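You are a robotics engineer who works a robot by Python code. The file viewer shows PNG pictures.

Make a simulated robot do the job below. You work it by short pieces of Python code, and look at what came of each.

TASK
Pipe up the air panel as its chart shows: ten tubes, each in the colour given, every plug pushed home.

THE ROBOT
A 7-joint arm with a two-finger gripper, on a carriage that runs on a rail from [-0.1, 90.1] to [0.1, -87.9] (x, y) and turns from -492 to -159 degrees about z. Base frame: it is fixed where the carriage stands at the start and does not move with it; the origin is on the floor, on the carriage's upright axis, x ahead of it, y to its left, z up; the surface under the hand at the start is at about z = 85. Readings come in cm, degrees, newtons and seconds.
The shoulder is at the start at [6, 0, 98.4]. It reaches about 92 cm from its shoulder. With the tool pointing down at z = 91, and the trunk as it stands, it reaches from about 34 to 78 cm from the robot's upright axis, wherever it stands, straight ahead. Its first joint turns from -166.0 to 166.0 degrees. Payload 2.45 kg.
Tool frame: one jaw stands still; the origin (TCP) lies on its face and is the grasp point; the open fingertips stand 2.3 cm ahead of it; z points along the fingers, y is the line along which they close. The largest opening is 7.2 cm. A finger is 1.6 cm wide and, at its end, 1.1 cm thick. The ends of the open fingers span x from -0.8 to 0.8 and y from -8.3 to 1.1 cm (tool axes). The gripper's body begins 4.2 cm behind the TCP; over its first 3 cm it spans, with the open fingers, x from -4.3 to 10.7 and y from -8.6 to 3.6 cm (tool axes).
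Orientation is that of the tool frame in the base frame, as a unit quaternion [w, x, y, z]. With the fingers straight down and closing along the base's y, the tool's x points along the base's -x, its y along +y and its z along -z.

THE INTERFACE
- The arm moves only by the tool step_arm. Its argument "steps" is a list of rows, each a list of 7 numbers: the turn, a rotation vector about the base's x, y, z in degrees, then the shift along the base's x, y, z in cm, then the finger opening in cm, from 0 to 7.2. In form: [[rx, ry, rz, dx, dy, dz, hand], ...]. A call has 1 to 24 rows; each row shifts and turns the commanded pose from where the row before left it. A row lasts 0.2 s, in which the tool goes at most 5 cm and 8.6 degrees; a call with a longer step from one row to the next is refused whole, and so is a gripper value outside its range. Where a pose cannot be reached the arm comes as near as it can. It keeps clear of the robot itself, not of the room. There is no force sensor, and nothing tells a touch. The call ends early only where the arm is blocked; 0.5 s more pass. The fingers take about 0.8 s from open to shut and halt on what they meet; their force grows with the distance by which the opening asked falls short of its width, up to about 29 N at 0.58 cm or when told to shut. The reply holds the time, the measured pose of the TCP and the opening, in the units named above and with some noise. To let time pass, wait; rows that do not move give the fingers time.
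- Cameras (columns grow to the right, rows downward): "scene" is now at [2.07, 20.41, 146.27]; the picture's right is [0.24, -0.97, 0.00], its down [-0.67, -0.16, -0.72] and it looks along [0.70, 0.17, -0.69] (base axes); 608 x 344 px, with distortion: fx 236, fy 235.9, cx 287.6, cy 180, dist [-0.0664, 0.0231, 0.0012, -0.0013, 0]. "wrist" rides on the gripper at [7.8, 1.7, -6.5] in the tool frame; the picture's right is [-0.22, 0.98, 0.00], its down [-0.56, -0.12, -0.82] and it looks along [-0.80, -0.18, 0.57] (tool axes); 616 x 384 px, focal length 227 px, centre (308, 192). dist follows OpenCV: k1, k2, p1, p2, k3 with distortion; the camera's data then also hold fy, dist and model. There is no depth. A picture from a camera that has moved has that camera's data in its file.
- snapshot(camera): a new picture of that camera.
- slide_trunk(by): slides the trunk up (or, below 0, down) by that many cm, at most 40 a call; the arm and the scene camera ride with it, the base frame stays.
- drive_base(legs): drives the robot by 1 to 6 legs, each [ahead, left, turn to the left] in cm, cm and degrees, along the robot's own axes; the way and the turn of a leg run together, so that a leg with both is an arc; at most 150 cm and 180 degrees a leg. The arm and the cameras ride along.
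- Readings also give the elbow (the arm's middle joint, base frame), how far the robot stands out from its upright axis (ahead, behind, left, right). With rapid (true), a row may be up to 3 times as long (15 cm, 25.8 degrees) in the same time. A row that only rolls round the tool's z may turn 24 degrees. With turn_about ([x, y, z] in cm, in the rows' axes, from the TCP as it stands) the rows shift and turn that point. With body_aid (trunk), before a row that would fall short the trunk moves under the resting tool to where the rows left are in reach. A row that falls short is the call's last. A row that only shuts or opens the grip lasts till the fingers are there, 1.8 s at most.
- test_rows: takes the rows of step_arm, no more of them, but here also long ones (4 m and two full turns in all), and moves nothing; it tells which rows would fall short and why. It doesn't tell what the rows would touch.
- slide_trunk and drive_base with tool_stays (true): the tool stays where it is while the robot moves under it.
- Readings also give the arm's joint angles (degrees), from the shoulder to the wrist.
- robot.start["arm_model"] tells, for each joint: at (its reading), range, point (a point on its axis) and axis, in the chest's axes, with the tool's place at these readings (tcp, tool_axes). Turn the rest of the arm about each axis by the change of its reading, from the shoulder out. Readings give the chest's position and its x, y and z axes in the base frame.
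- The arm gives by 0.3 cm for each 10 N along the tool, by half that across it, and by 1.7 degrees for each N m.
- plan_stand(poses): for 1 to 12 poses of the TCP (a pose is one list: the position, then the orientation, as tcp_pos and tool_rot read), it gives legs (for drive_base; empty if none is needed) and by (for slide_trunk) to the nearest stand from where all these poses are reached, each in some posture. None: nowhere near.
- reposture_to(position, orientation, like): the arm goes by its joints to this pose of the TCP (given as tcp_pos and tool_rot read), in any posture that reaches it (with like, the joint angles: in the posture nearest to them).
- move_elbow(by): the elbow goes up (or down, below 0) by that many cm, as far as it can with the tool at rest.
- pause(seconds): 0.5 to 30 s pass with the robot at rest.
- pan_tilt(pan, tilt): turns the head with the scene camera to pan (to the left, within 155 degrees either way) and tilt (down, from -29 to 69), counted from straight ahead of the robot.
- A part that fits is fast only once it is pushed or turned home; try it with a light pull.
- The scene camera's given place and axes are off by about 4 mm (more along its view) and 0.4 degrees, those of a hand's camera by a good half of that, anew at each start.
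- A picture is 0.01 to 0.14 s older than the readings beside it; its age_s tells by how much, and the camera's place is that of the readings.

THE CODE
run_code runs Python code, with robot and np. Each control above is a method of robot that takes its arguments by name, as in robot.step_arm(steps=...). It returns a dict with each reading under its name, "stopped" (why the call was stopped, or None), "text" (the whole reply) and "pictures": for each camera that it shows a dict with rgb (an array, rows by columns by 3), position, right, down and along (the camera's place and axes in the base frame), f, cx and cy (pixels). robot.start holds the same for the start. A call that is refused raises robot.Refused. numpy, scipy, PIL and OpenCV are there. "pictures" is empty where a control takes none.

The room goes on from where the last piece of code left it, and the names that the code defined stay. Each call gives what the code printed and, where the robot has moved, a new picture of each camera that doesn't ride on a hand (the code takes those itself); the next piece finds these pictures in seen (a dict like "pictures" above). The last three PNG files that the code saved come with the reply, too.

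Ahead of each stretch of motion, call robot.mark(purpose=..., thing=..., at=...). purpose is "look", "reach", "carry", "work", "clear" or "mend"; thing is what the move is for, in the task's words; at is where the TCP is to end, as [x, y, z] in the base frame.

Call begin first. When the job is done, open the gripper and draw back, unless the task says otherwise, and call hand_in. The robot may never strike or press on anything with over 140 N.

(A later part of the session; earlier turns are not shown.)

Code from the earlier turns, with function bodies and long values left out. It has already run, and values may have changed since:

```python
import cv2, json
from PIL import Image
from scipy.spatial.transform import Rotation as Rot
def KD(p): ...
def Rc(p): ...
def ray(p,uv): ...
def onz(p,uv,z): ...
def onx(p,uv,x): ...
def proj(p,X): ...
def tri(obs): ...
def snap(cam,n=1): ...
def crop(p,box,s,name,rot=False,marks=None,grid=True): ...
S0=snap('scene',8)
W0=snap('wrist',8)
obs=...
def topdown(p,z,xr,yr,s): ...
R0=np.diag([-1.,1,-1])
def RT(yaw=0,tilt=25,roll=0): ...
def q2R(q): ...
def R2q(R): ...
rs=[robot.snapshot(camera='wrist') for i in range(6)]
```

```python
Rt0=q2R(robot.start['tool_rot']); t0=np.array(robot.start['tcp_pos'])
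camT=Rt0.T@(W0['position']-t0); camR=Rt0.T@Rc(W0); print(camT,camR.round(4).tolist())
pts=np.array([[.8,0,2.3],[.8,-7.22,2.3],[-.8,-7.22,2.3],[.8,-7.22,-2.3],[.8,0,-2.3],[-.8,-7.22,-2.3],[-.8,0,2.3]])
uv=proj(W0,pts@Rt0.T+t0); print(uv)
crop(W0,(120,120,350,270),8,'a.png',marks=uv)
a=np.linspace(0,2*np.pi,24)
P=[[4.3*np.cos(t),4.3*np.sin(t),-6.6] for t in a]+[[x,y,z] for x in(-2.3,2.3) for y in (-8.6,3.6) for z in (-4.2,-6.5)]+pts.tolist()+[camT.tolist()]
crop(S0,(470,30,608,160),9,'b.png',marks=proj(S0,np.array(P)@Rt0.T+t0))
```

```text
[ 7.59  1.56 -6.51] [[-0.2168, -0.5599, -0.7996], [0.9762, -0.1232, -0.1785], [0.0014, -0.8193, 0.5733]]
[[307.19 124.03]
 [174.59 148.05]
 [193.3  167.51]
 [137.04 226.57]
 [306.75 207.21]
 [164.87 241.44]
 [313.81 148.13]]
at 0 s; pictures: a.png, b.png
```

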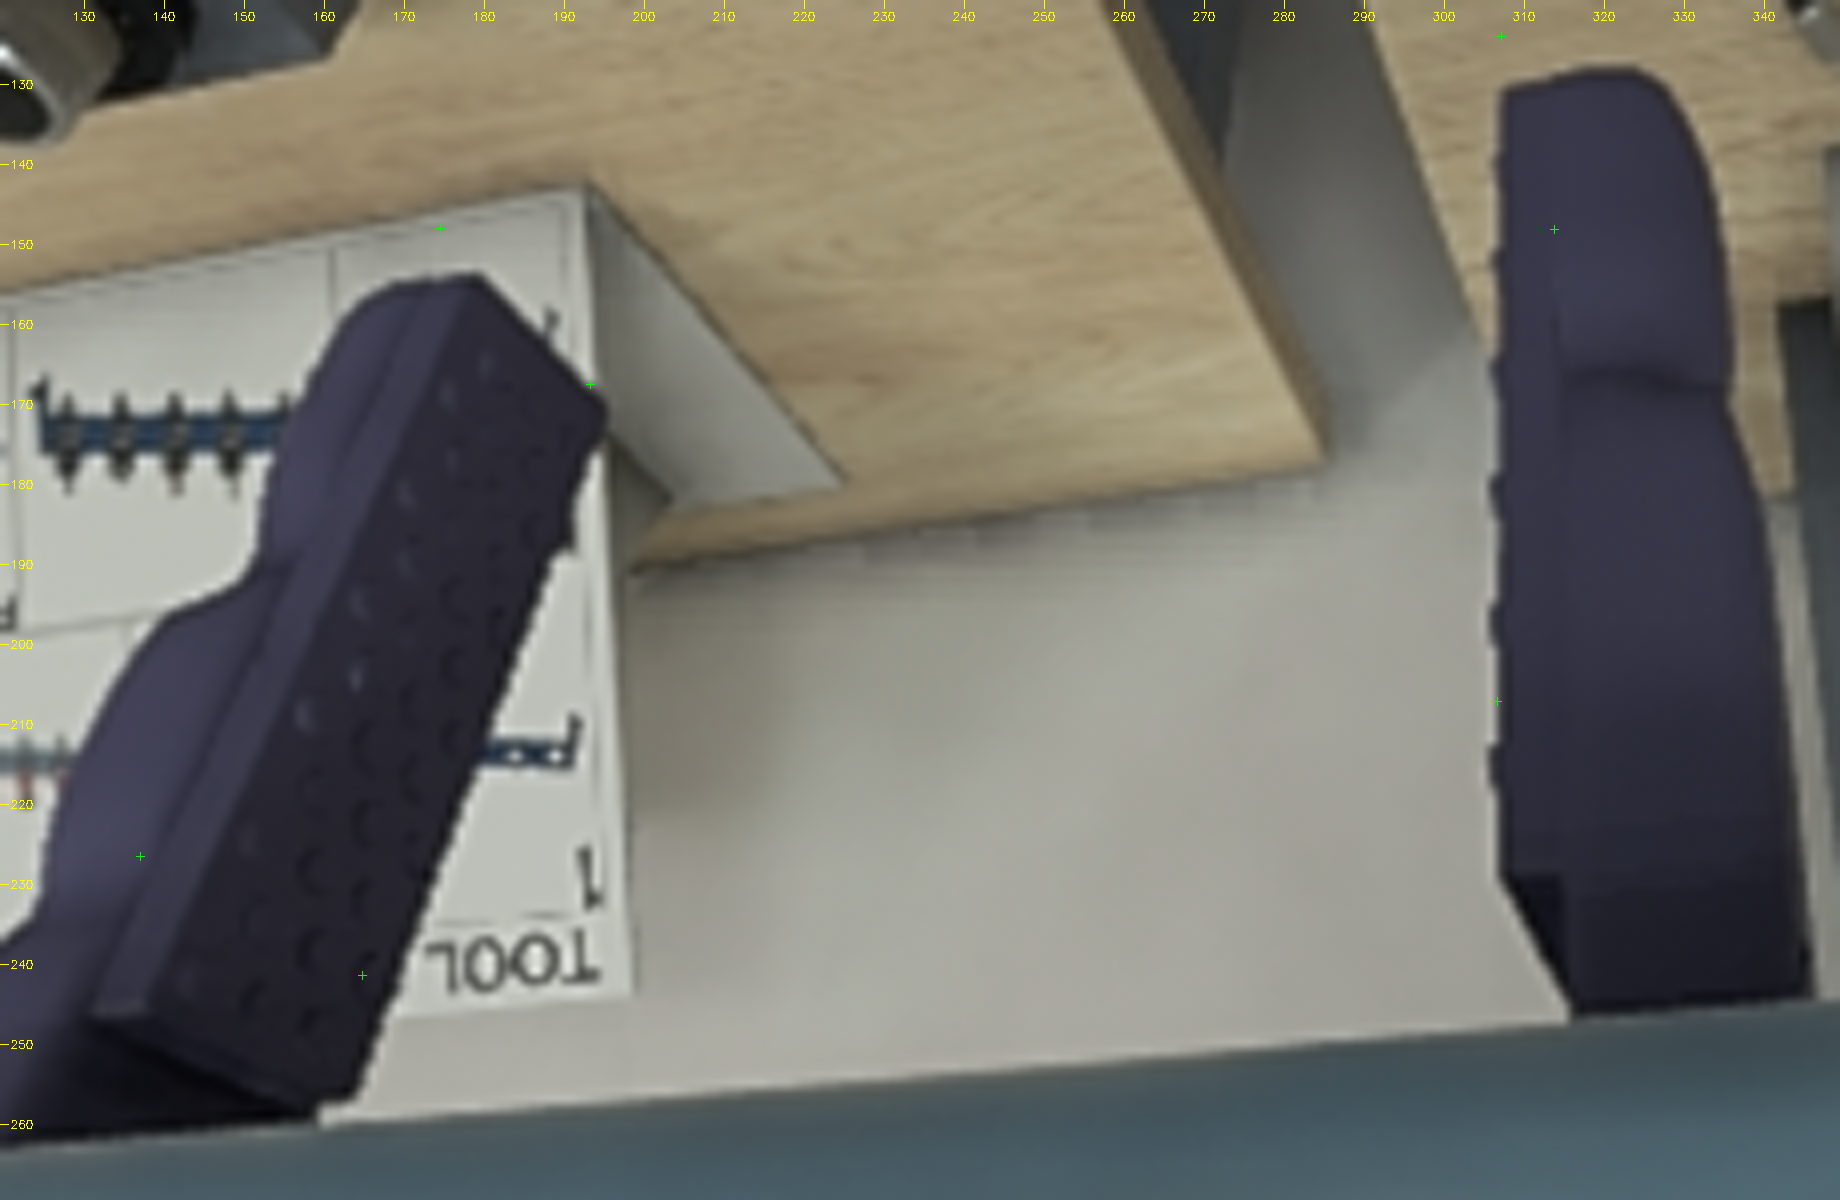

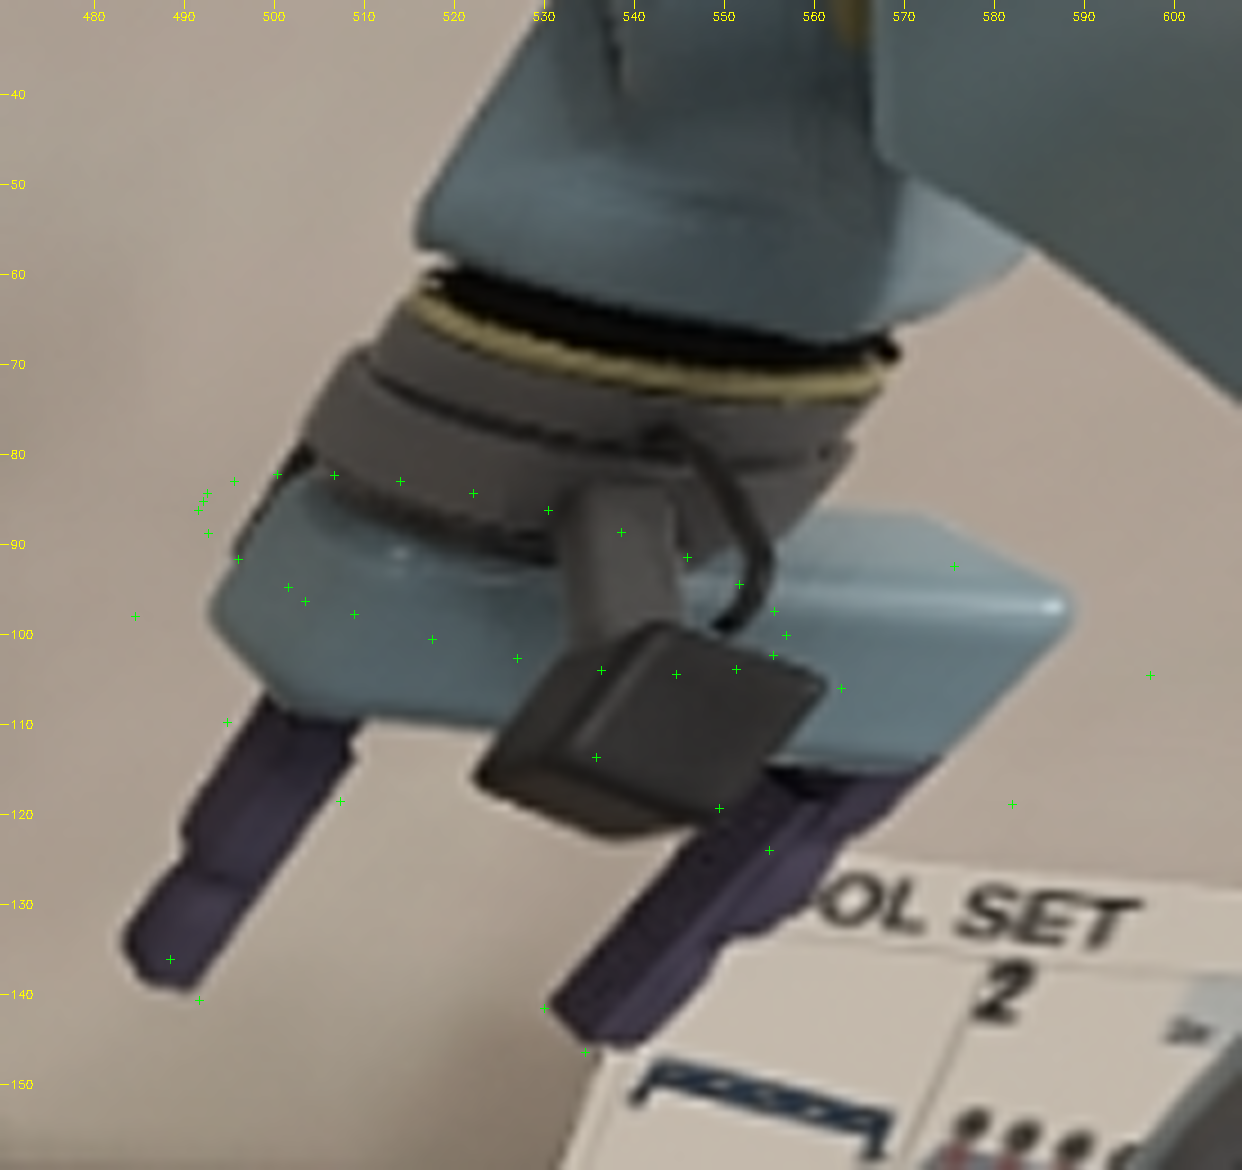

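```python
robot.mark(purpose='reach',thing='blue tube plug (for VICE CLAMP)',at=[46.2,61.8,124.7])
r=robot.drive_base(legs=[[0,70,0]])
print(r['text'])
S1=snap('scene',8); W1=snap('wrist',8)
print({k:v for k,v in S1.items() if k!='rgb'}); print({k:v for k,v in W1.items() if k!='rgb'})
Image.fromarray(topdown(S1,85.3,(25,100),(20,112),16)).save('t.png')
crop(W1,(0,0,616,230),3,'a.png')
```

```text
time: 4.0
tcp_pos: [46.17, 61.33, 124.73]
tool_rot: [0.0, -0.002, 1.0, 0.0]
width: 7.22
joint angles: [8.9, 7.1, -3.2, 81.4, -36.0, 111.6, -48.4]
elbow: [14.28, 68.16, 138.19]
trunk travel left (down, up): [-46.7, 12.3]
robot x, y, heading: [-0.17, 69.44, 0.4]
stands out: [52.7, 22.8, 41.7, 178.4]
chest position: [-0.17, 69.43, 98.29]
chest axes: [[1.0, 0.0045, 0.0], [-0.0045, 1.0, 0.0001], [0.0, -0.0001, 1.0]]
head pan, tilt: [13.6, 44.0]
{'position': array([  1.82,  89.9 , 146.27]), 'right': array([ 0.24, -0.97, -0.  ]), 'down': array([-0.67, -0.17, -0.72]), 'along': array([ 0.7 ,  0.17, -0.69]), 'f': 236.0, 'cx': 287.6, 'cy': 180.0, 'fy': 235.9, 'dist': array([-0.07,  0.02,  0.  , -0.  ,  0.  ]), 'model': 'radial', 'age_s': 0.032}
{'position': array([ 38.45,  63.11, 131.26]), 'right': array([ 0.21,  0.98, -0.  ]), 'down': array([ 0.56, -0.12,  0.82]), 'along': array([ 0.8 , -0.18, -0.57]), 'f': 226.8, 'cx': 308.0, 'cy': 192.0, 'age_s': 0.025}
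at 4 s; pictures: scene, t.png, a.png
```

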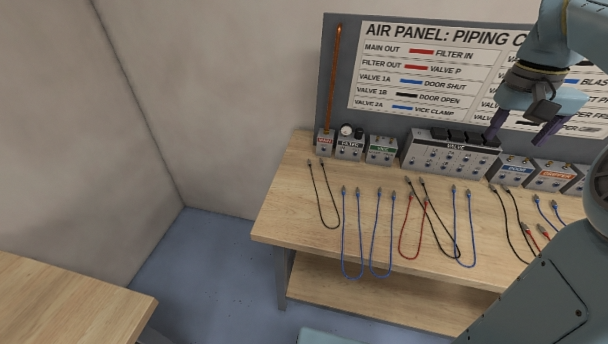

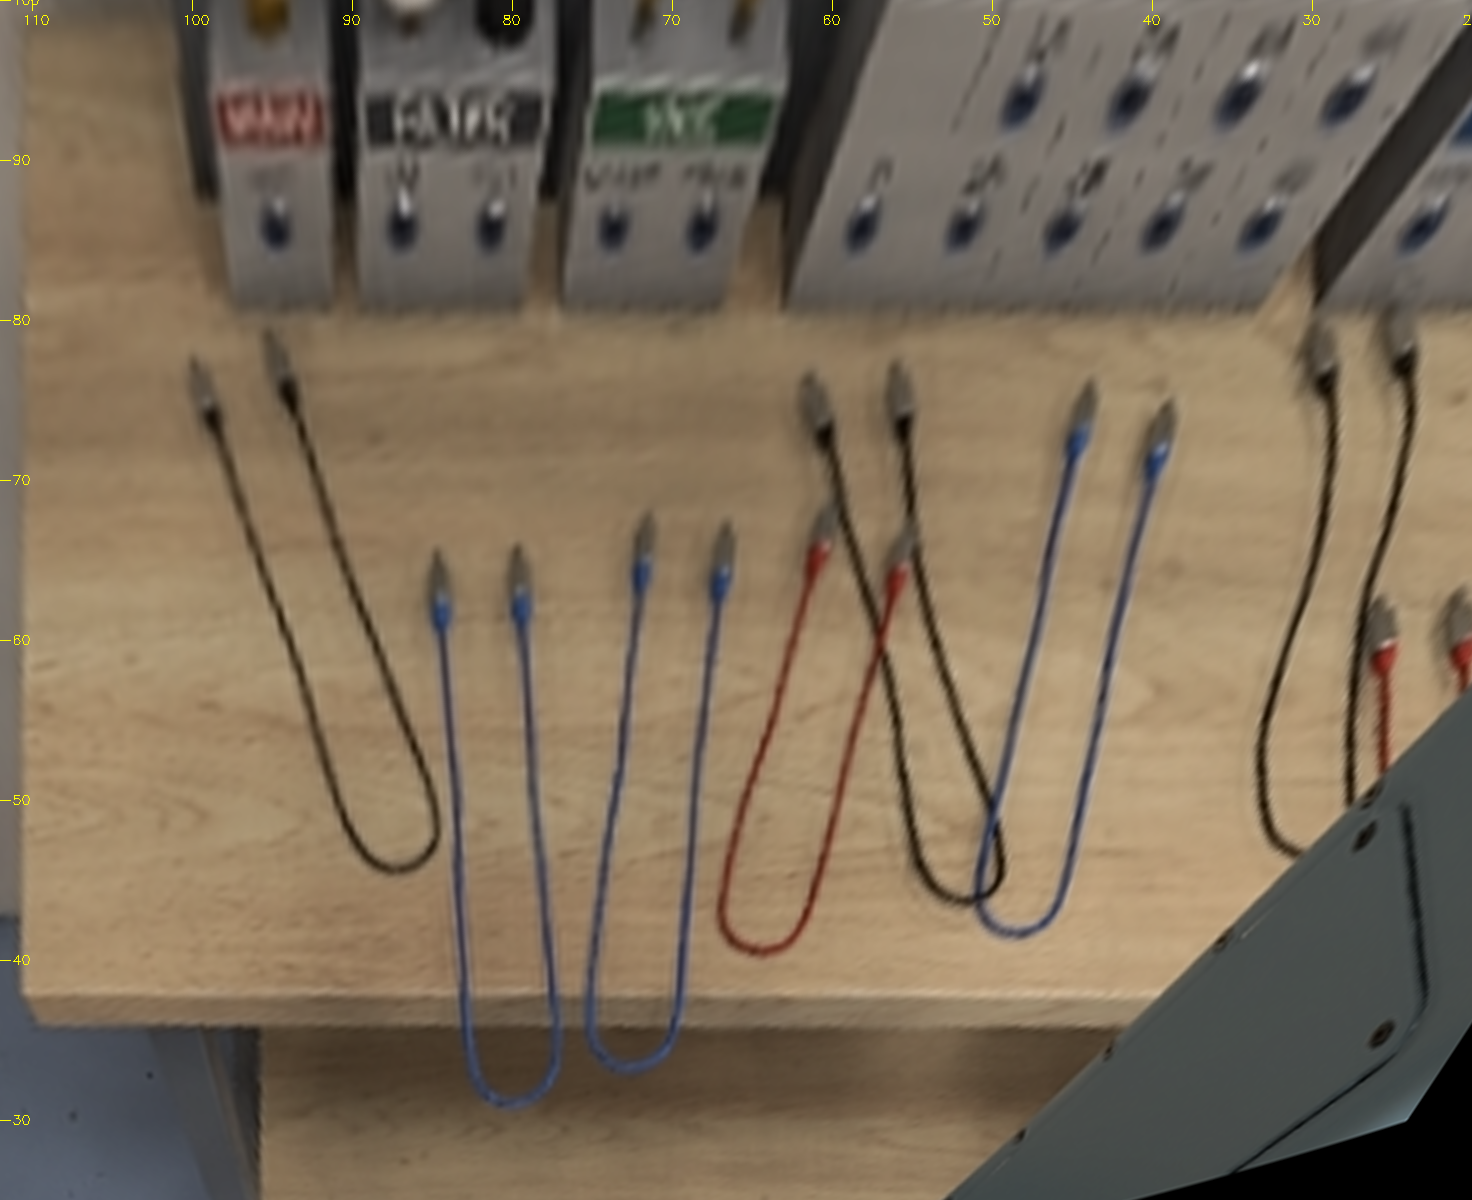

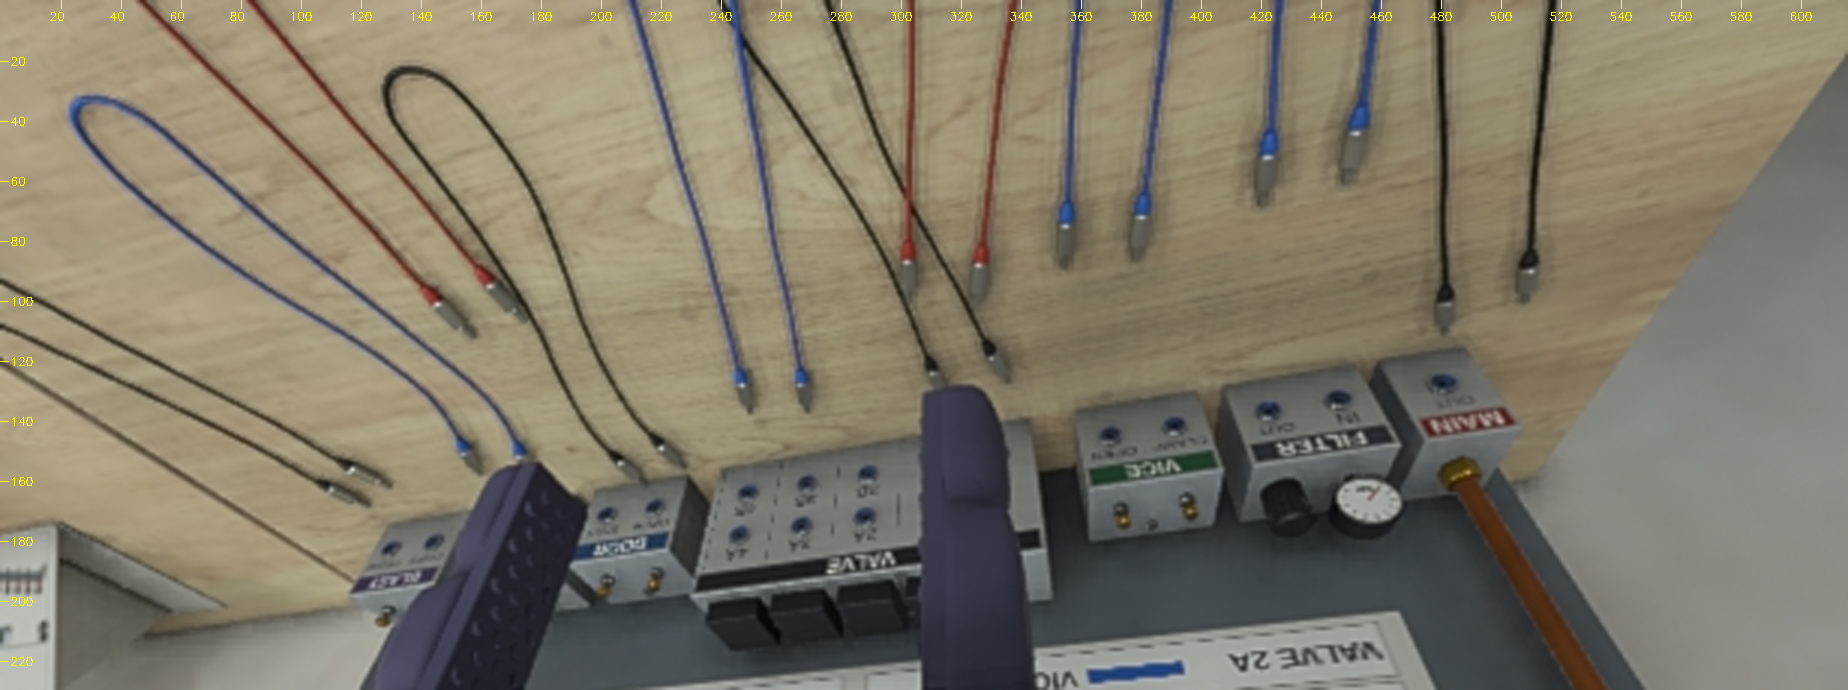

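```python
from scipy.interpolate import CubicSpline, PchipInterpolator
CT=np.array([7.8,1.7,-6.5]); CR=camR.copy()
u,_,vt=np.linalg.svd(CR); CR=u@vt
def campose(p):
    u,_,vt=np.linalg.svd(Rc(p)); R=(u@vt)@CR.T
    return np.array(p['position'])-R@CT,R
def ypr(R):
    a=Rot.from_matrix(R@R0.T).as_euler('ZXY',degrees=True); return np.array([a[0],-a[2],a[1]])  # yaw, tilt, roll
TILT=22
class St: pass
st=St(); st.p=(np.array(r['tcp_pos'])+campose(W1)[0])/2; st.R=campose(W1)[1]; st.w=7.2; st.last=r
LOG=[]
def plan(wps,v=3.6,wmax=7.5,ease=True):
    # wps: list of (pos,R or None,width or None); smooth curve through them
    P=[st.p];Rs=[st.R];Ws=[st.w]
    for p,R,w in wps:
        P.append(np.array(p,float));Rs.append(Rs[-1] if R is None else R);Ws.append(Ws[-1] if w is None else w)
    rv=[Rot.from_matrix(R@st.R.T).as_rotvec(degrees=True) for R in Rs]
    seg=[max(np.linalg.norm(P[i+1]-P[i])/v,np.degrees(Rot.from_matrix(Rs[i+1]@Rs[i].T).magnitude())/wmax,1e-3) for i in range(len(P)-1)]
    s=np.r_[0,np.cumsum(seg)]
    F=PchipInterpolator(s,np.c_[np.array(P),np.array(rv)],axis=0)
    ss=np.linspace(0,s[-1],400); Y=F(ss)
    dr=np.degrees((Rot.from_rotvec(Y[1:,3:],degrees=True)*Rot.from_rotvec(Y[:-1,3:],degrees=True).inv()).magnitude())
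    L=np.r_[0,np.cumsum(np.maximum(np.maximum(np.linalg.norm(np.diff(Y[:,:3],axis=0),axis=1)/v,dr/wmax),1e-9))]
    n=max(1,int(np.ceil(L[-1])))
    if ease and L[-1]>1.0:
        prof=[.45,.8]+[1]*max(0,int(np.ceil(L[-1]-2.35)))+[.75,.35] if L[-1]>1.8 else [.6,.85,.4]
    else: prof=[1]*n
    c=np.cumsum(prof)/np.sum(prof)*L[-1]
    sq=np.interp(c,L,ss); Y=F(sq); W=np.interp(sq,s,Ws)
    rows=[];pp=st.p;RR=st.R
    for y,w in zip(Y,W):
        R=Rot.from_rotvec(y[3:],degrees=True).as_matrix()@st.R
        rows.append([*Rot.from_matrix(R@RR.T).as_rotvec(degrees=True),*(y[:3]-pp),float(np.clip(w,0,7.2))]); pp=y[:3];RR=R
    # the opening changes in steps of at least 0.35 cm
    cur=st.w
    for row in rows:
        if abs(row[6]-cur)>=0.35 and abs(row[6]-Ws[-1])>=0.35: cur=row[6]
        elif abs(row[6]-Ws[-1])<0.35: cur=Ws[-1]
        row[6]=cur
    return [[round(float(a),4) for a in row] for row in rows]
def run(rows,show=True,**kw):
    for i in range(0,len(rows),24):
        ch=rows[i:i+24]
        r=robot.step_arm(steps=ch,**kw); st.last=r
        for row in ch:
            st.p=st.p+np.array(row[3:6]); st.R=Rot.from_rotvec(row[:3],degrees=True).as_matrix()@st.R; st.w=row[6]
        if r['stopped']:
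            print('STOPPED',r['text']); raise RuntimeError('stopped')
    if show: report(r)
    return r
def report(r):
    w=robot.snapshot(camera='wrist')['pictures']['wrist']; cp,cR=campose(w)
    LOG.append((st.p.copy(),st.R.copy(),np.array(r['tcp_pos']),q2R(r['tool_rot']),cp,cR))
    print('t',r['time'],'cmd',st.p,ypr(st.R),'| read-cmd',np.array(r['tcp_pos'])-st.p,'cam-cmd',cp-st.p,ypr(cR)-ypr(st.R),'w',r['width'])
def go(wps,v=3.6,**kw):
    rows=plan(wps,v)
    t=robot.test_rows(steps=rows[:24])
    if 'every row is in reach' not in t['text']:
        print(t['text']); raise RuntimeError('reach')
    return run(rows,**kw)
robot.mark(purpose='reach',thing='blue tube plug (for VICE CLAMP)',at=[65.2,72.6,87.6])
r=go([([60,71,103],RT(-3,TILT),2.6)])
print(r['text'])
W2=snap('wrist',6)
crop(W2,(0,0,616,260),3,'a.png')
```

```text
t 6.6 cmd [ 60.  71. 103.] [-3. 22. -0.] | read-cmd [-0.17  0.08 -0.16] cam-cmd [ 0.08  0.03 -0.17] [-0.    0.07  0.14] w 2.58
time: 6.6
tcp_pos: [59.83, 71.08, 102.84]
tool_rot: [0.192, 0.025, 0.981, -0.004]
width: 2.58
joint angles: [-2.2, 21.5, -0.4, 102.9, -13.1, 39.1, -2.8]
elbow: [24.33, 70.4, 134.78]
joints allow a turn about the tool's z of: [290.0, -200.0]
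trunk travel left (down, up): [-46.7, 12.3]
robot x, y, heading: [-0.17, 69.47, 0.4]
stands out: [62.4, 22.8, 41.6, 178.4]
chest position: [-0.18, 69.48, 98.29]
chest axes: [[1.0, 0.0045, 0.0], [-0.0045, 1.0, 0.0], [0.0, 0.0, 1.0]]
head pan, tilt: [13.6, 44.0]
at 7 s; pictures: scene, a.png
```

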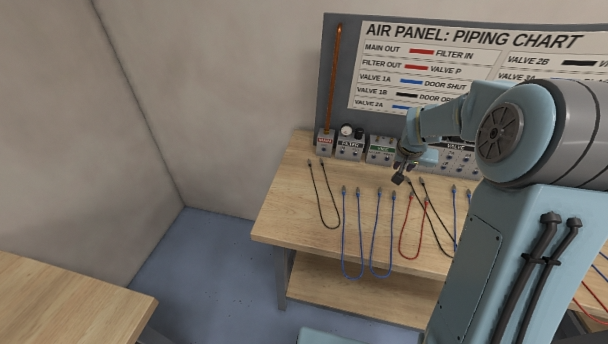

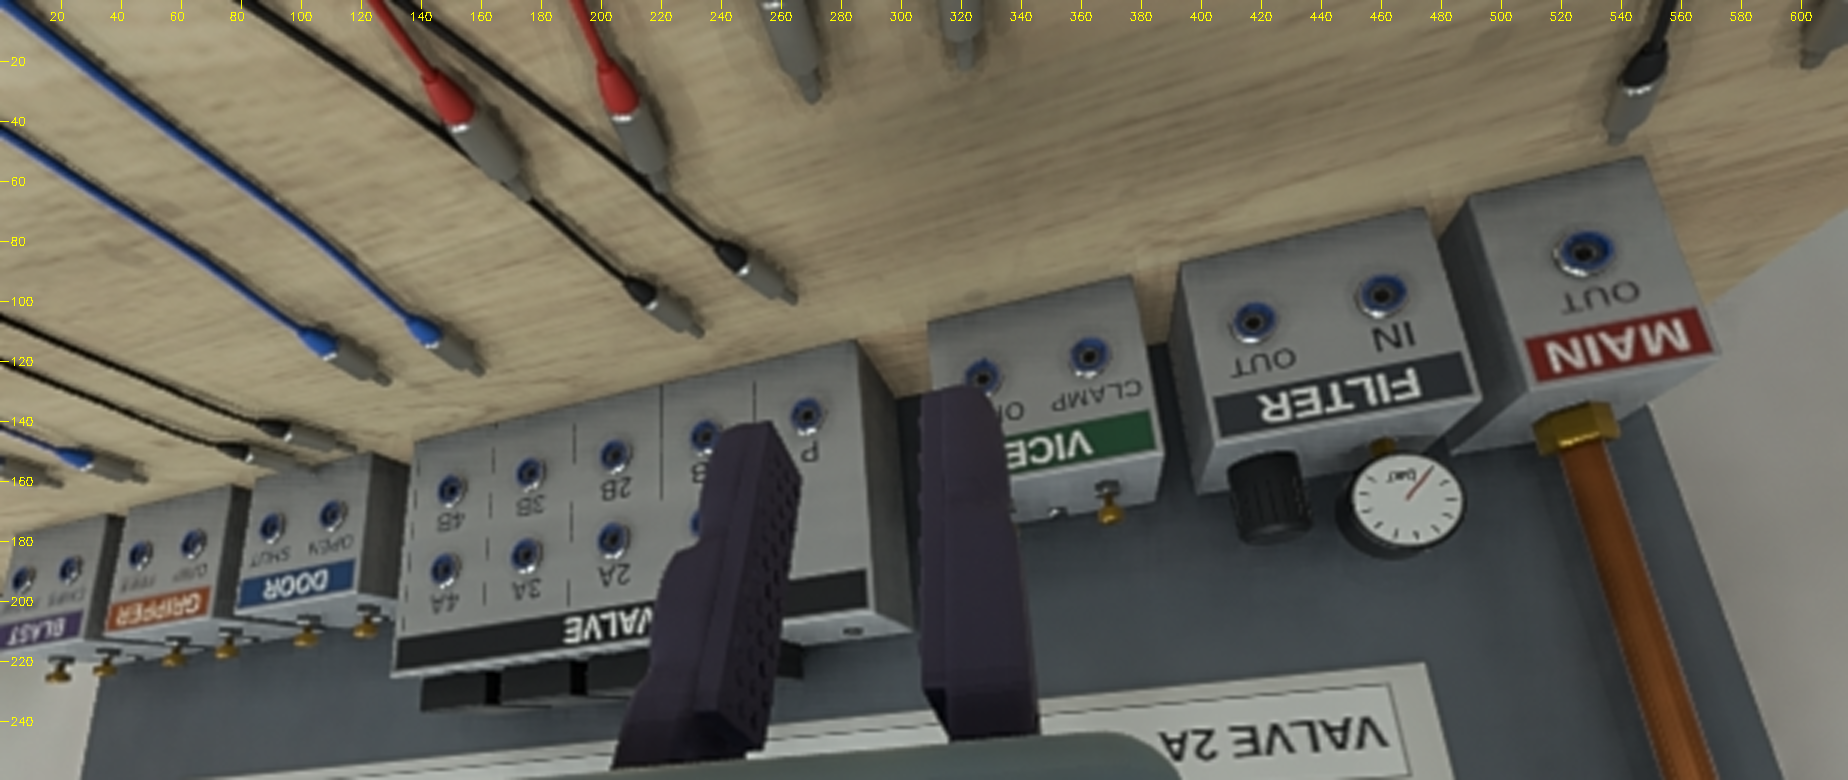

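```python
r=go([([63.5,72.6,91.8],RT(-4,TILT),None)])
W3=snap('wrist',6)
crop(W3,(0,0,616,260),3,'a.png')
crop(W3,(210,30,400,190),8,'b.png')
```

```text
t 8.2 cmd [63.5 72.6 91.8] [-4. 22.  0.] | read-cmd [-0.23  0.05  0.  ] cam-cmd [-0.03  0.16 -0.07] [0.07 0.01 0.21] w 2.58
at 8 s; pictures: scene, a.png, b.png
```

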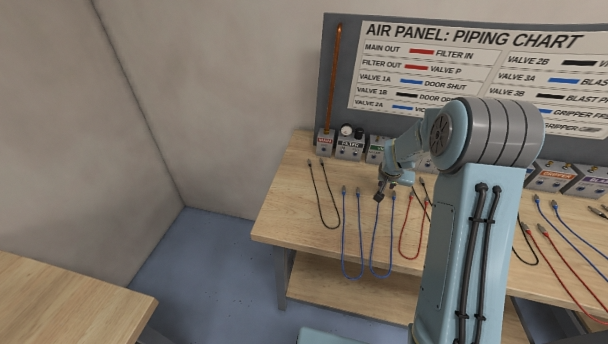

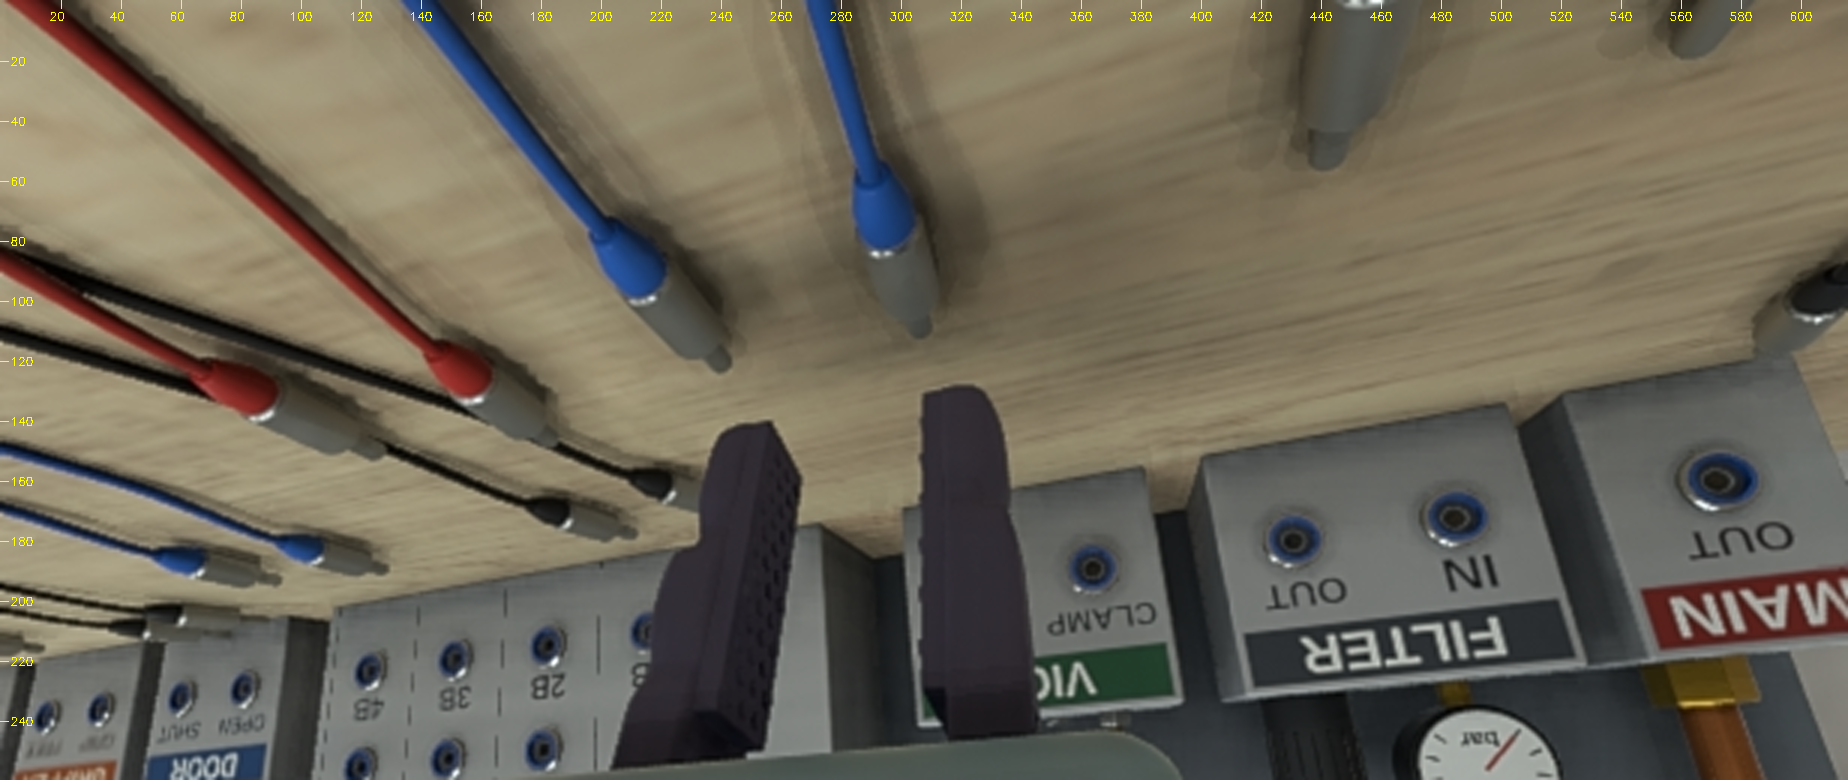

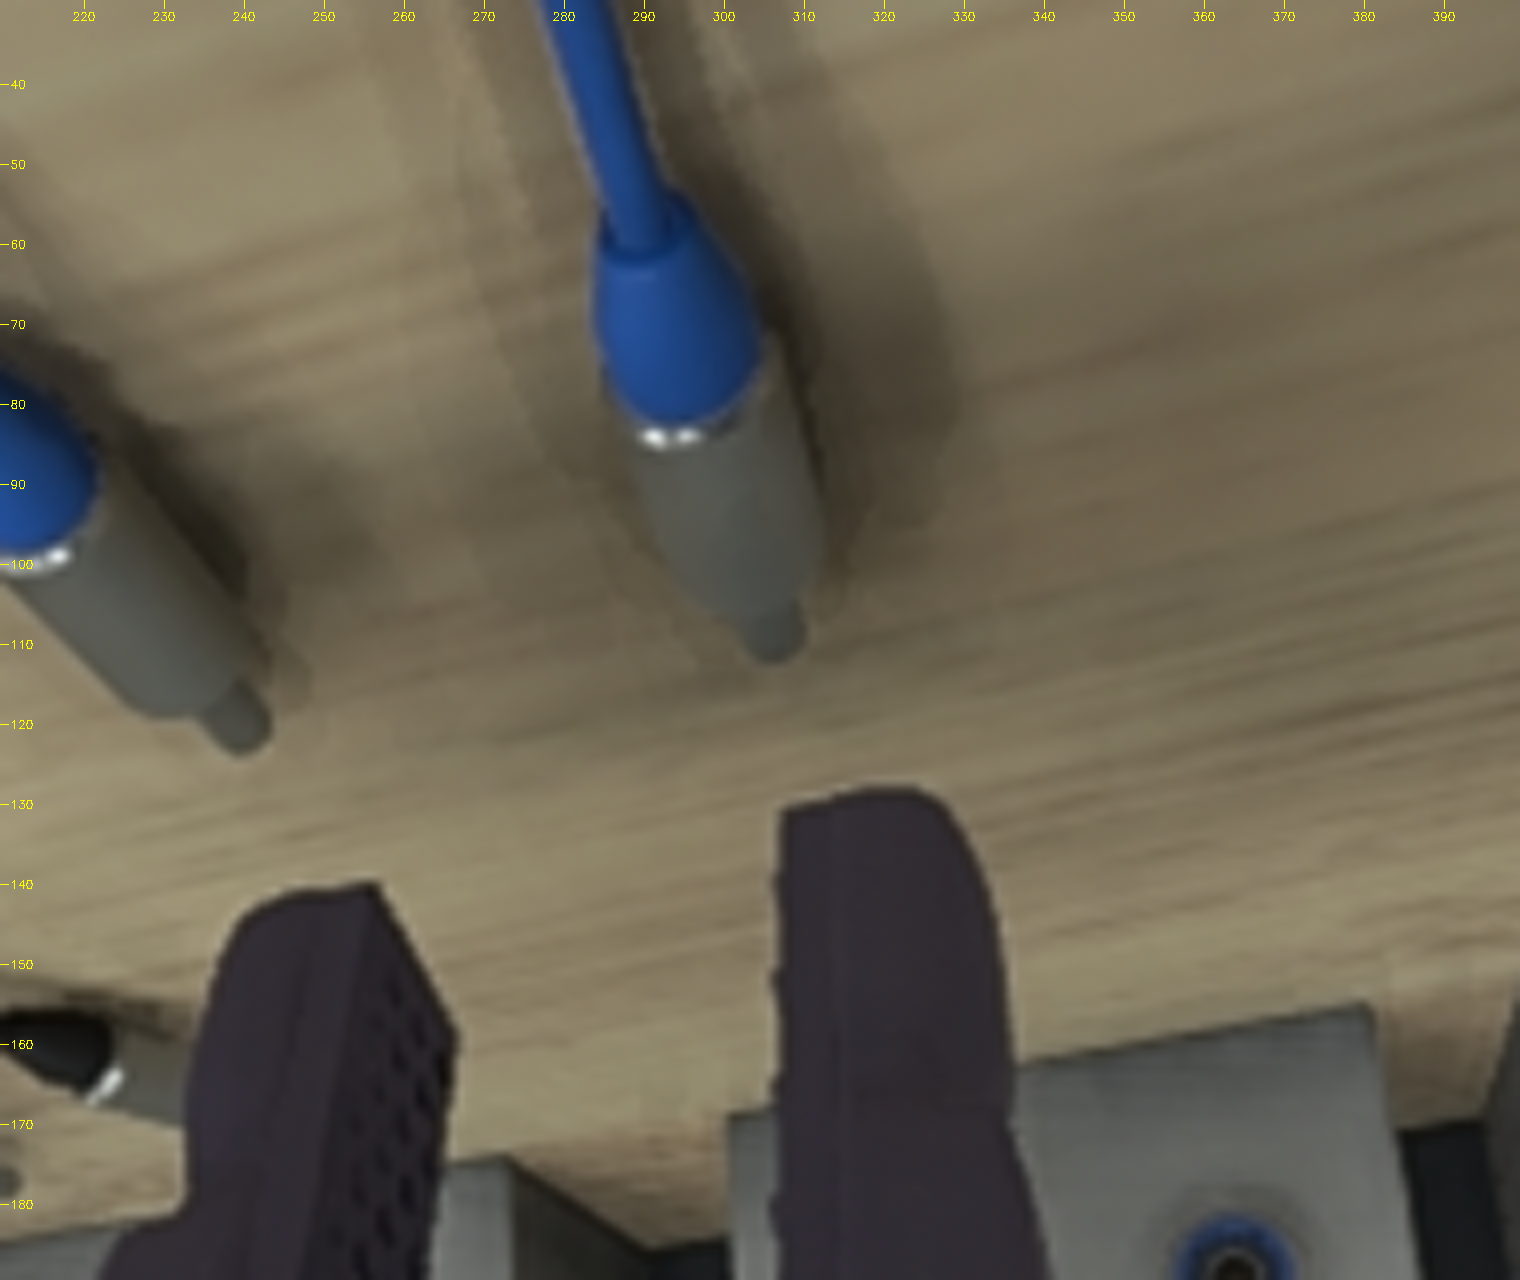

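```python
PORT={'MAIN':(93.9,89.25),'FIN':(86.6,89.25),'FOUT':(81.4,89.25),'CLAMP':(74.1,89.25),'VOPEN':(69.0,89.25),'P':(59.6,89.25),'1B':(53.8,89.25),'1A':(53.8,94.15),'2B':(47.9,89.25),'2A':(47.9,94.15),'3B':(42.1,89.25),'3A':(42.1,94.15),'4B':(36.3,89.25),'4A':(36.3,94.15),'DOPEN':(27,89.25),'SHUT':(21.85,89.25),'GRIP':(14.6,89.25),'FREE':(9.45,89.25),'CHIPS':(2.2,89.25),'PROBE':(-2.9,89.25)}
PORT={k:np.array([80.4,*v]) for k,v in PORT.items()}
def facepatch(p,c,h=1.6,s=50):
    g=np.arange(-h,h+1e-6,1/s)
    Z,Y=np.meshgrid(c[2]-g,c[1]-g,indexing='ij')
    uv=proj(p,np.stack([np.full_like(Y,c[0]),Y,Z],-1).reshape(-1,3)).reshape(len(g),len(g),2).astype(np.float32)
    return cv2.remap(p['rgb'],uv[...,0],uv[...,1],cv2.INTER_CUBIC)
rowsI=[]
for p in [W1,W2,W3]:
    rowsI.append(np.hstack([facepatch(p,PORT[k],s=60) for k in ['MAIN','FIN','FOUT','CLAMP','2B','3B','4B','3A']]))
Image.fromarray(np.vstack(rowsI)).save('a.png')
crop(W3,(410,135,600,205),9,'b.png')
crop(W2,(120,0,345,120),8,'c.png')
```

```text
at 8 s; pictures: a.png, b.png, c.png
```

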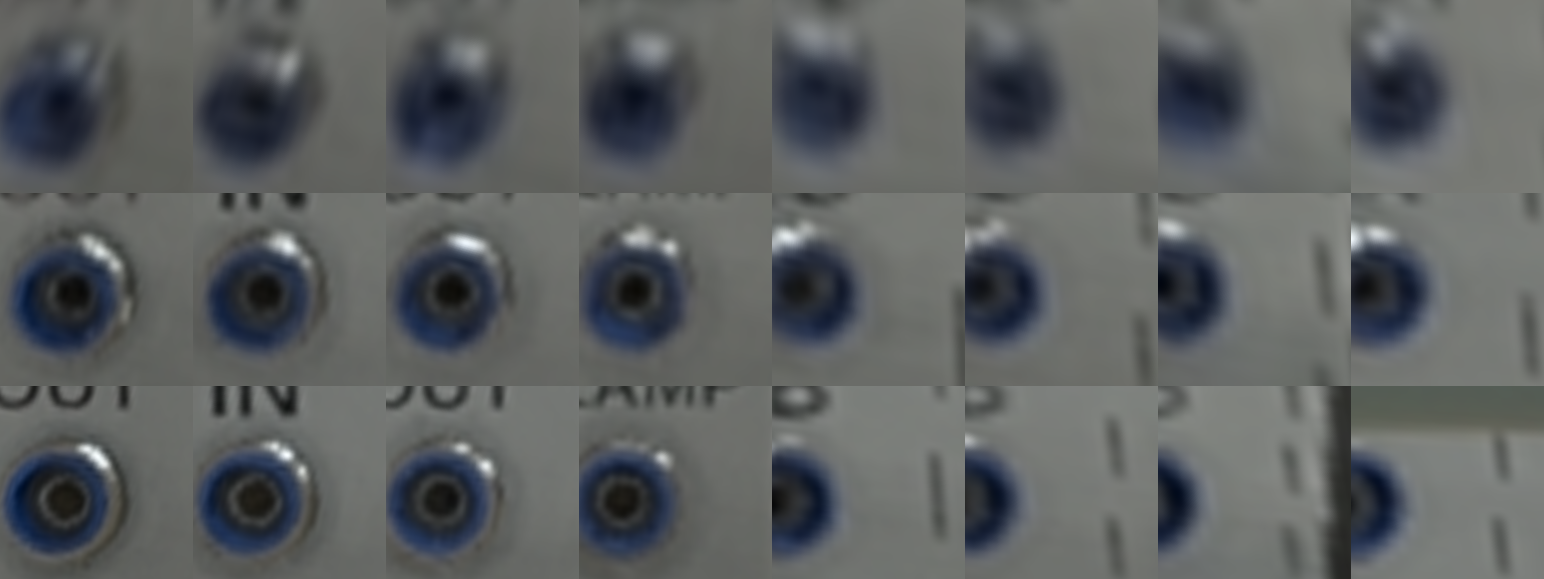

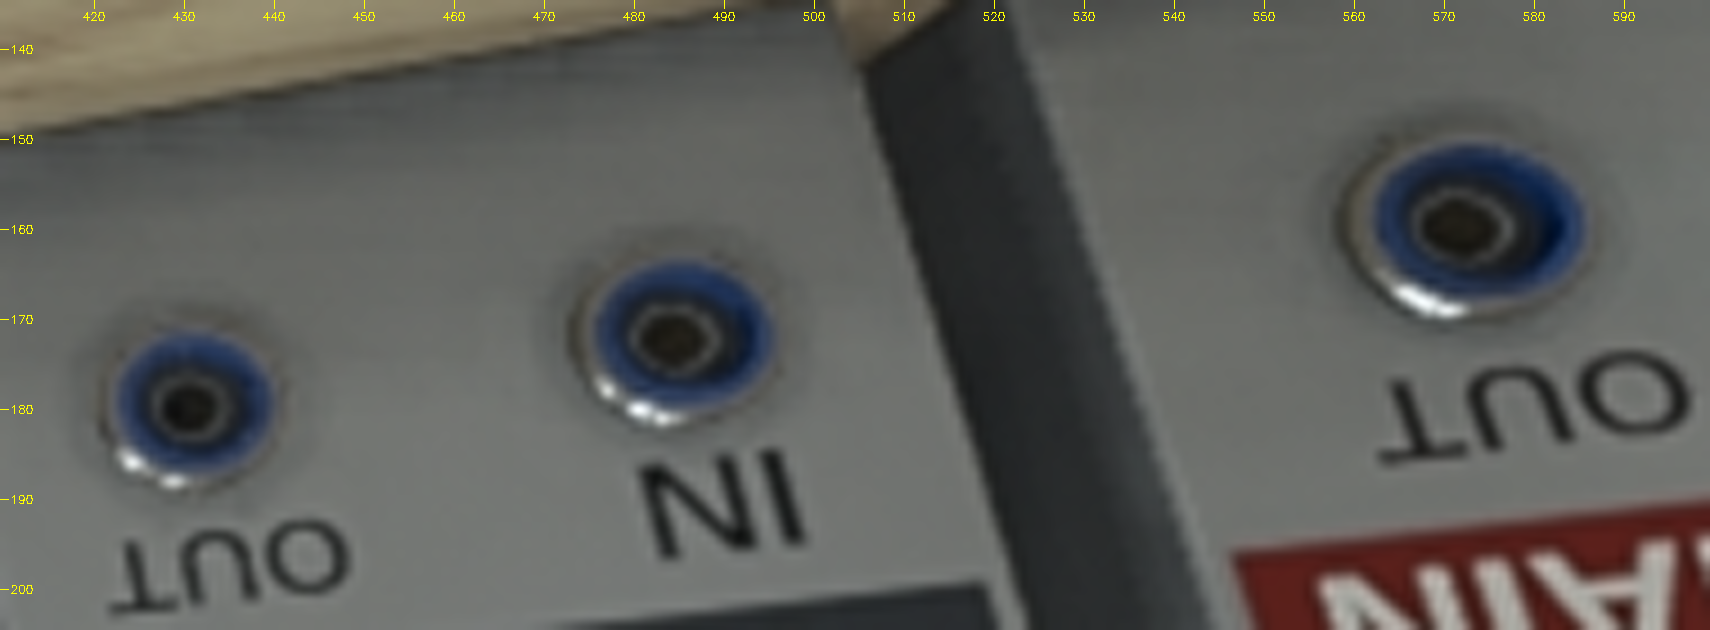

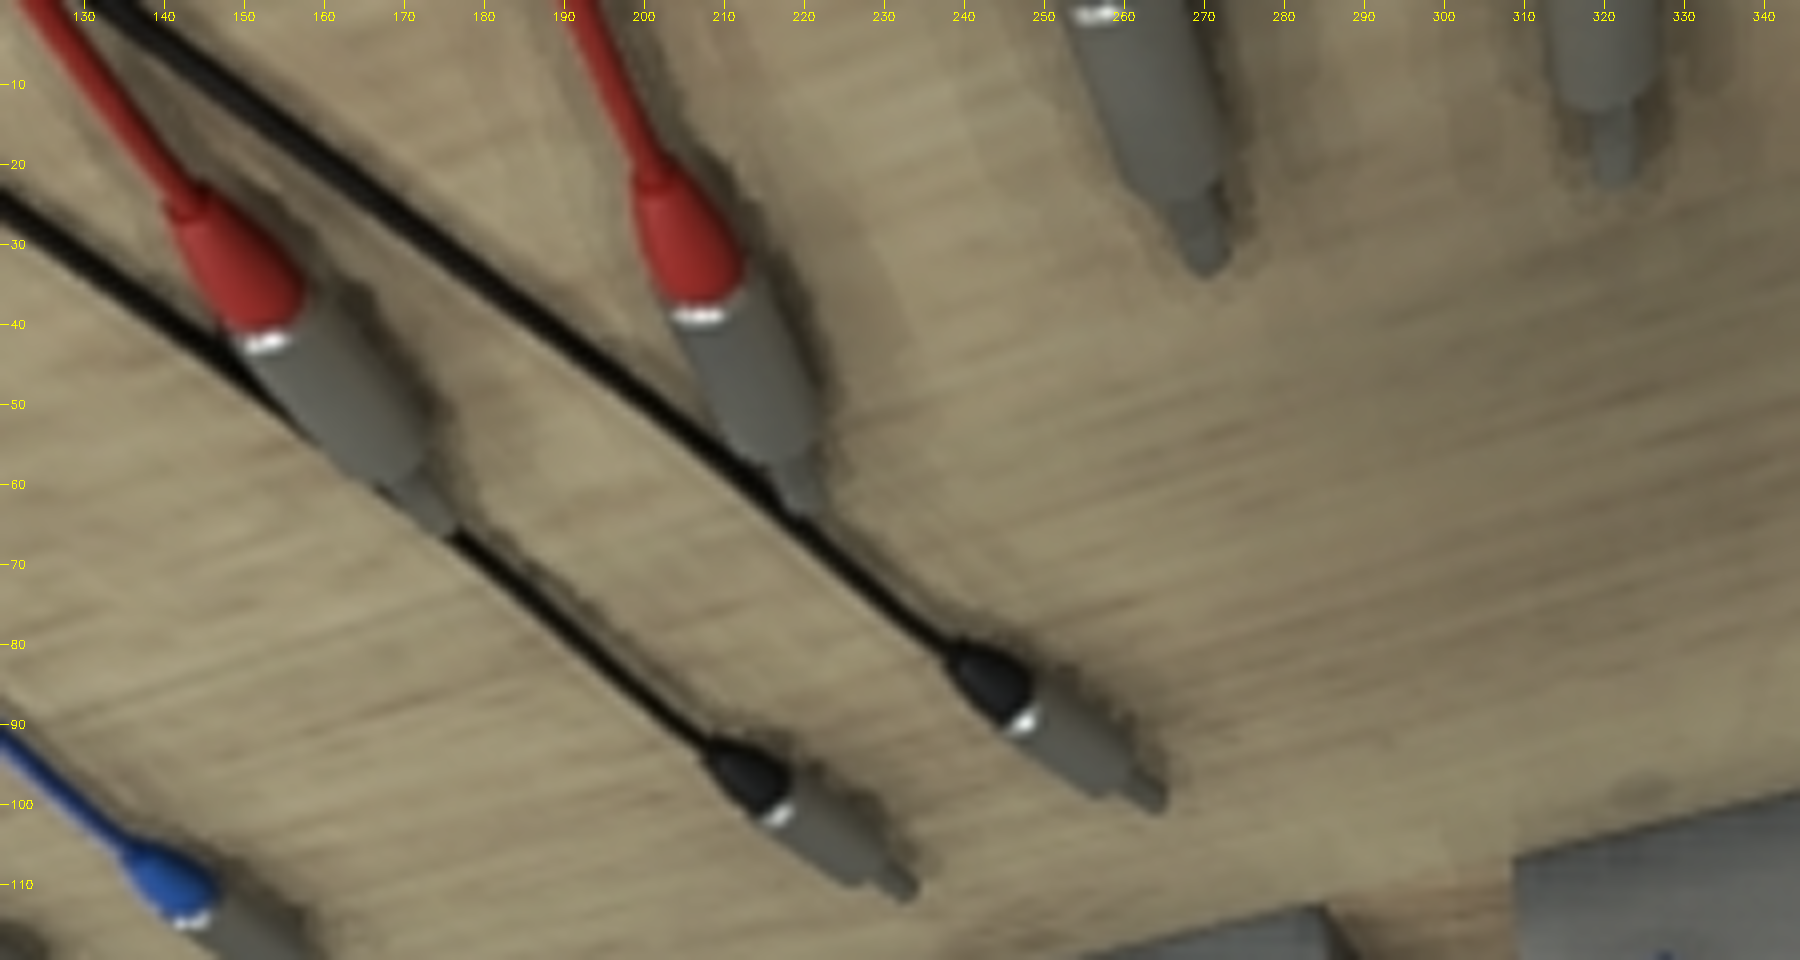

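```python
from scipy import ndimage as ndi
def patch2world(c,h,s,ij): return np.array([c[0],c[1]+h-ij[1]/s,c[2]+h-ij[0]/s])
def findport(p,c,h=2.4,s=30,hole=True):
    im=facepatch(p,c,h,s).astype(float)
    b=np.clip(im[...,2]-im[...,0]-8,0,None)
    g=np.arange(-int(1.1*s),int(1.1*s)+1)/s; rr=np.hypot(*np.meshgrid(g,g))
    T=((rr>.55)&(rr<.88)).astype(float)
    bn=b/(im.sum(-1)/3+15)
    m=cv2.filter2D(bn,-1,T/T.sum(),borderType=cv2.BORDER_CONSTANT)
    m=ndi.gaussian_filter(m,2)
    i,j=np.unravel_index(m.argmax(),m.shape)
    I,J=np.indices(m.shape)
    # ring outline centroid
    sel=(np.hypot(I-i,J-j)<1.15*s)
    msk=ndi.binary_fill_holes(ndi.binary_closing((b>0.4*np.percentile(b[sel],90))&sel,iterations=4))
    lum=im.mean(-1); 
    if msk.sum()<10: return None
    hull=cv2.convexHull(np.argwhere(msk).astype(np.int32)); M=cv2.moments(hull)
    if M['m00']==0: return None
    ci,cj=M['m10']/M['m00'],M['m01']/M['m00']; rad=np.sqrt(M['m00']/np.pi)/s
    out={'ring':proj(p,patch2world(c,h,s,(ci,cj))),'rad':rad,'score':m.max()}
    if hole:
        T2=(rr<.27)/(rr<.27).sum()-((rr>.33)&(rr<.47))/((rr>.33)&(rr<.47)).sum()
        m2=ndi.gaussian_filter(cv2.filter2D(im[...,:2].mean(-1),-1,-T2),1.0)
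        m2[np.hypot(I-ci,J-cj)>.45*s]=-99
        i2,j2=np.unravel_index(m2.argmax(),m2.shape)
        w=np.clip(m2-0.7*m2.max(),0,None)*(np.hypot(I-i2,J-j2)<.2*s)
        if w.sum()>0:
            out['hole']=proj(p,patch2world(c,h,s,((w*I).sum()/w.sum(),(w*J).sum()/w.sum()))); out['hs']=m2.max()
    return out
vis={0:['PROBE','CHIPS','FREE','GRIP','SHUT','DOPEN','4B','4A','3B','3A','2B'],
1:['MAIN','FIN','FOUT','CLAMP','VOPEN','2B','2A','3B','3A','4B','4A','DOPEN','SHUT','CHIPS','PROBE'],
2:['MAIN','FIN','FOUT','CLAMP','P','2B','2A','3B','3A','4B','4A','DOPEN','SHUT','GRIP','FREE'],
3:['MAIN','FIN','FOUT','CLAMP','2B','2A','3B','3A','4B','DOPEN','SHUT']}
WS=[W0,W1,W2,W3]; OB=[]
for i,p in enumerate(WS):
    mk=[]
    for k in vis[i]:
        c=PORT[k].copy()
        if i>0: c[1]+=0.6+max(0,70-c[1])*(0.025 if i>1 else 0.01)
        f=findport(p,c)
        OB.append((i,k,f)); mk.append(f['ring'])
        print(i,k,f['ring'],round(f['rad'],2),f.get('hole'),round(f.get('hs',0),1))
    if i in(2,3): crop(p,(0,60,616,270),3,f'm{i}.png',marks=mk)
```

```text
0 PROBE [358.6  145.63] 0.76 [358.78 146.7 ] 20.5
0 CHIPS [380.02 142.  ] 0.71 [379.75 143.12] 15.7
0 FREE [411.22 137.  ] 0.77 [410.49 138.04] 19.1
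0 GRIP [434.02 133.48] 0.78 [433.6  134.59] 19.2
0 SHUT [467.9  128.14] 0.84 [467.01 129.11] 18.2
0 DOPEN [492.79 124.09] 0.86 [491.84 125.06] 19.5
0 4B [540.97 116.63] 0.89 [540.28 117.59] 19.9
0 4A [554.81 131.41] 0.89 [554.12 132.54] 22.3
0 3B [571.98 111.44] 0.87 [574.14 111.02] 21.0
0 3A [588.27 126.49] 0.88 [587.47 127.62] 20.5
0 2B [604.52 106.31] 0.87 [607.28 106.37] 22.3
1 MAIN [481.25 126.81] 0.81 [480.24 127.69] 18.0
1 FIN [445.86 131.86] 0.77 [445.55 132.99] 17.7
1 FOUT [422.32 135.66] 0.84 [422.27 136.79] 21.2
1 CLAMP [390.91 140.61] 0.76 [391.06 141.67] 17.9
1 VOPEN [369.68 143.91] 0.74 [369.35 145.01] 17.5
1 2B [288.95 156.91] 0.81 [289.08 157.91] 15.9
1 2A [287.83 170.78] 0.78 [287.97 171.95] 16.7
1 3B [268.35 160.26] 0.76 [268.35 161.09] 15.7
1 3A [266.54 174.26] 0.85 [266.56 175.2 ] 18.3
1 4B [248.86 162.79] 0.77 [248.74 163.82] 14.1
1 4A [245.68 176.8 ] 0.74 [244.44 176.98] 14.8
1 DOPEN [217.53 168.13] 0.75 [216.27 168.79] 19.2
1 SHUT [201.14 170.56] 0.74 [199.97 171.26] 16.5
1 CHIPS [143.66 179.87] 0.77 [142.46 180.74] 15.7
1 PROBE [129.37 181.95] 0.72 [128.27 182.75] 17.0
2 MAIN [528.81  82.94] 0.85 [527.25  84.46] 22.5
2 FIN [460.73  97.04] 0.85 [460.03  98.27] 22.5
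2 FOUT [417.84 106.17] 0.85 [417.16 107.3 ] 25.2
2 CLAMP [362.75 117.56] 0.85 [362.67 118.5 ] 25.8
2 P [267.98 137.44] 0.84 [268.74 138.13] 23.0
2 2B [203.83 150.92] 0.86 [204.98 152.44] 19.9
2 2A [203.07 179.04] 0.87 [201.08 178.38] 20.7
2 3B [175.27 156.79] 0.85 [173.29 157.43] 23.0
2 3A [173.77 184.1 ] 0.85 [171.77 185.03] 25.6
2 4B [148.83 162.65] 0.85 [150.37 163.1 ] 27.9
2 4A [146.84 188.98] 0.85 [144.89 189.75] 25.9
2 DOPEN [109.17 170.7 ] 0.84 [107.64 172.04] 25.7
2 SHUT [ 89.27 175.02] 0.84 [ 87.72 176.05] 26.8
2 GRIP [ 62.74 180.38] 0.83 [ 61.44 181.78] 28.7
2 FREE [ 45.19 184.11] 0.8 [ 43.92 185.54] 27.0
3 MAIN [573.91 159.16] 0.84 [571.61 159.97] 20.2
3 FIN [485.49 171.78] 0.84 [484.22 172.3 ] 19.8
3 FOUT [431.07 179.29] 0.84 [430.5  179.84] 22.2
3 CLAMP [363.74 188.82] 0.86 [363.77 189.02] 18.6
3 2B [180.96 214.75] 0.86 [182.77 214.59] 23.3
3 2A [179.39 249.73] 0.9 [180.98 249.44] 28.1
3 3B [150.13 219.21] 0.87 [147.98 220.27] 28.0
3 3A [147.6  252.64] 0.88 [149.34 252.44] 28.6
3 4B [121.63 223.09] 0.85 [119.63 224.1 ] 34.1
3 DOPEN [ 79.62 229.04] 0.84 [ 78.1  230.61] 31.6
3 SHUT [ 58.7  232.03] 0.83 [ 57.36 233.77] 33.8
at 8 s; pictures: m2.png, m3.png
```

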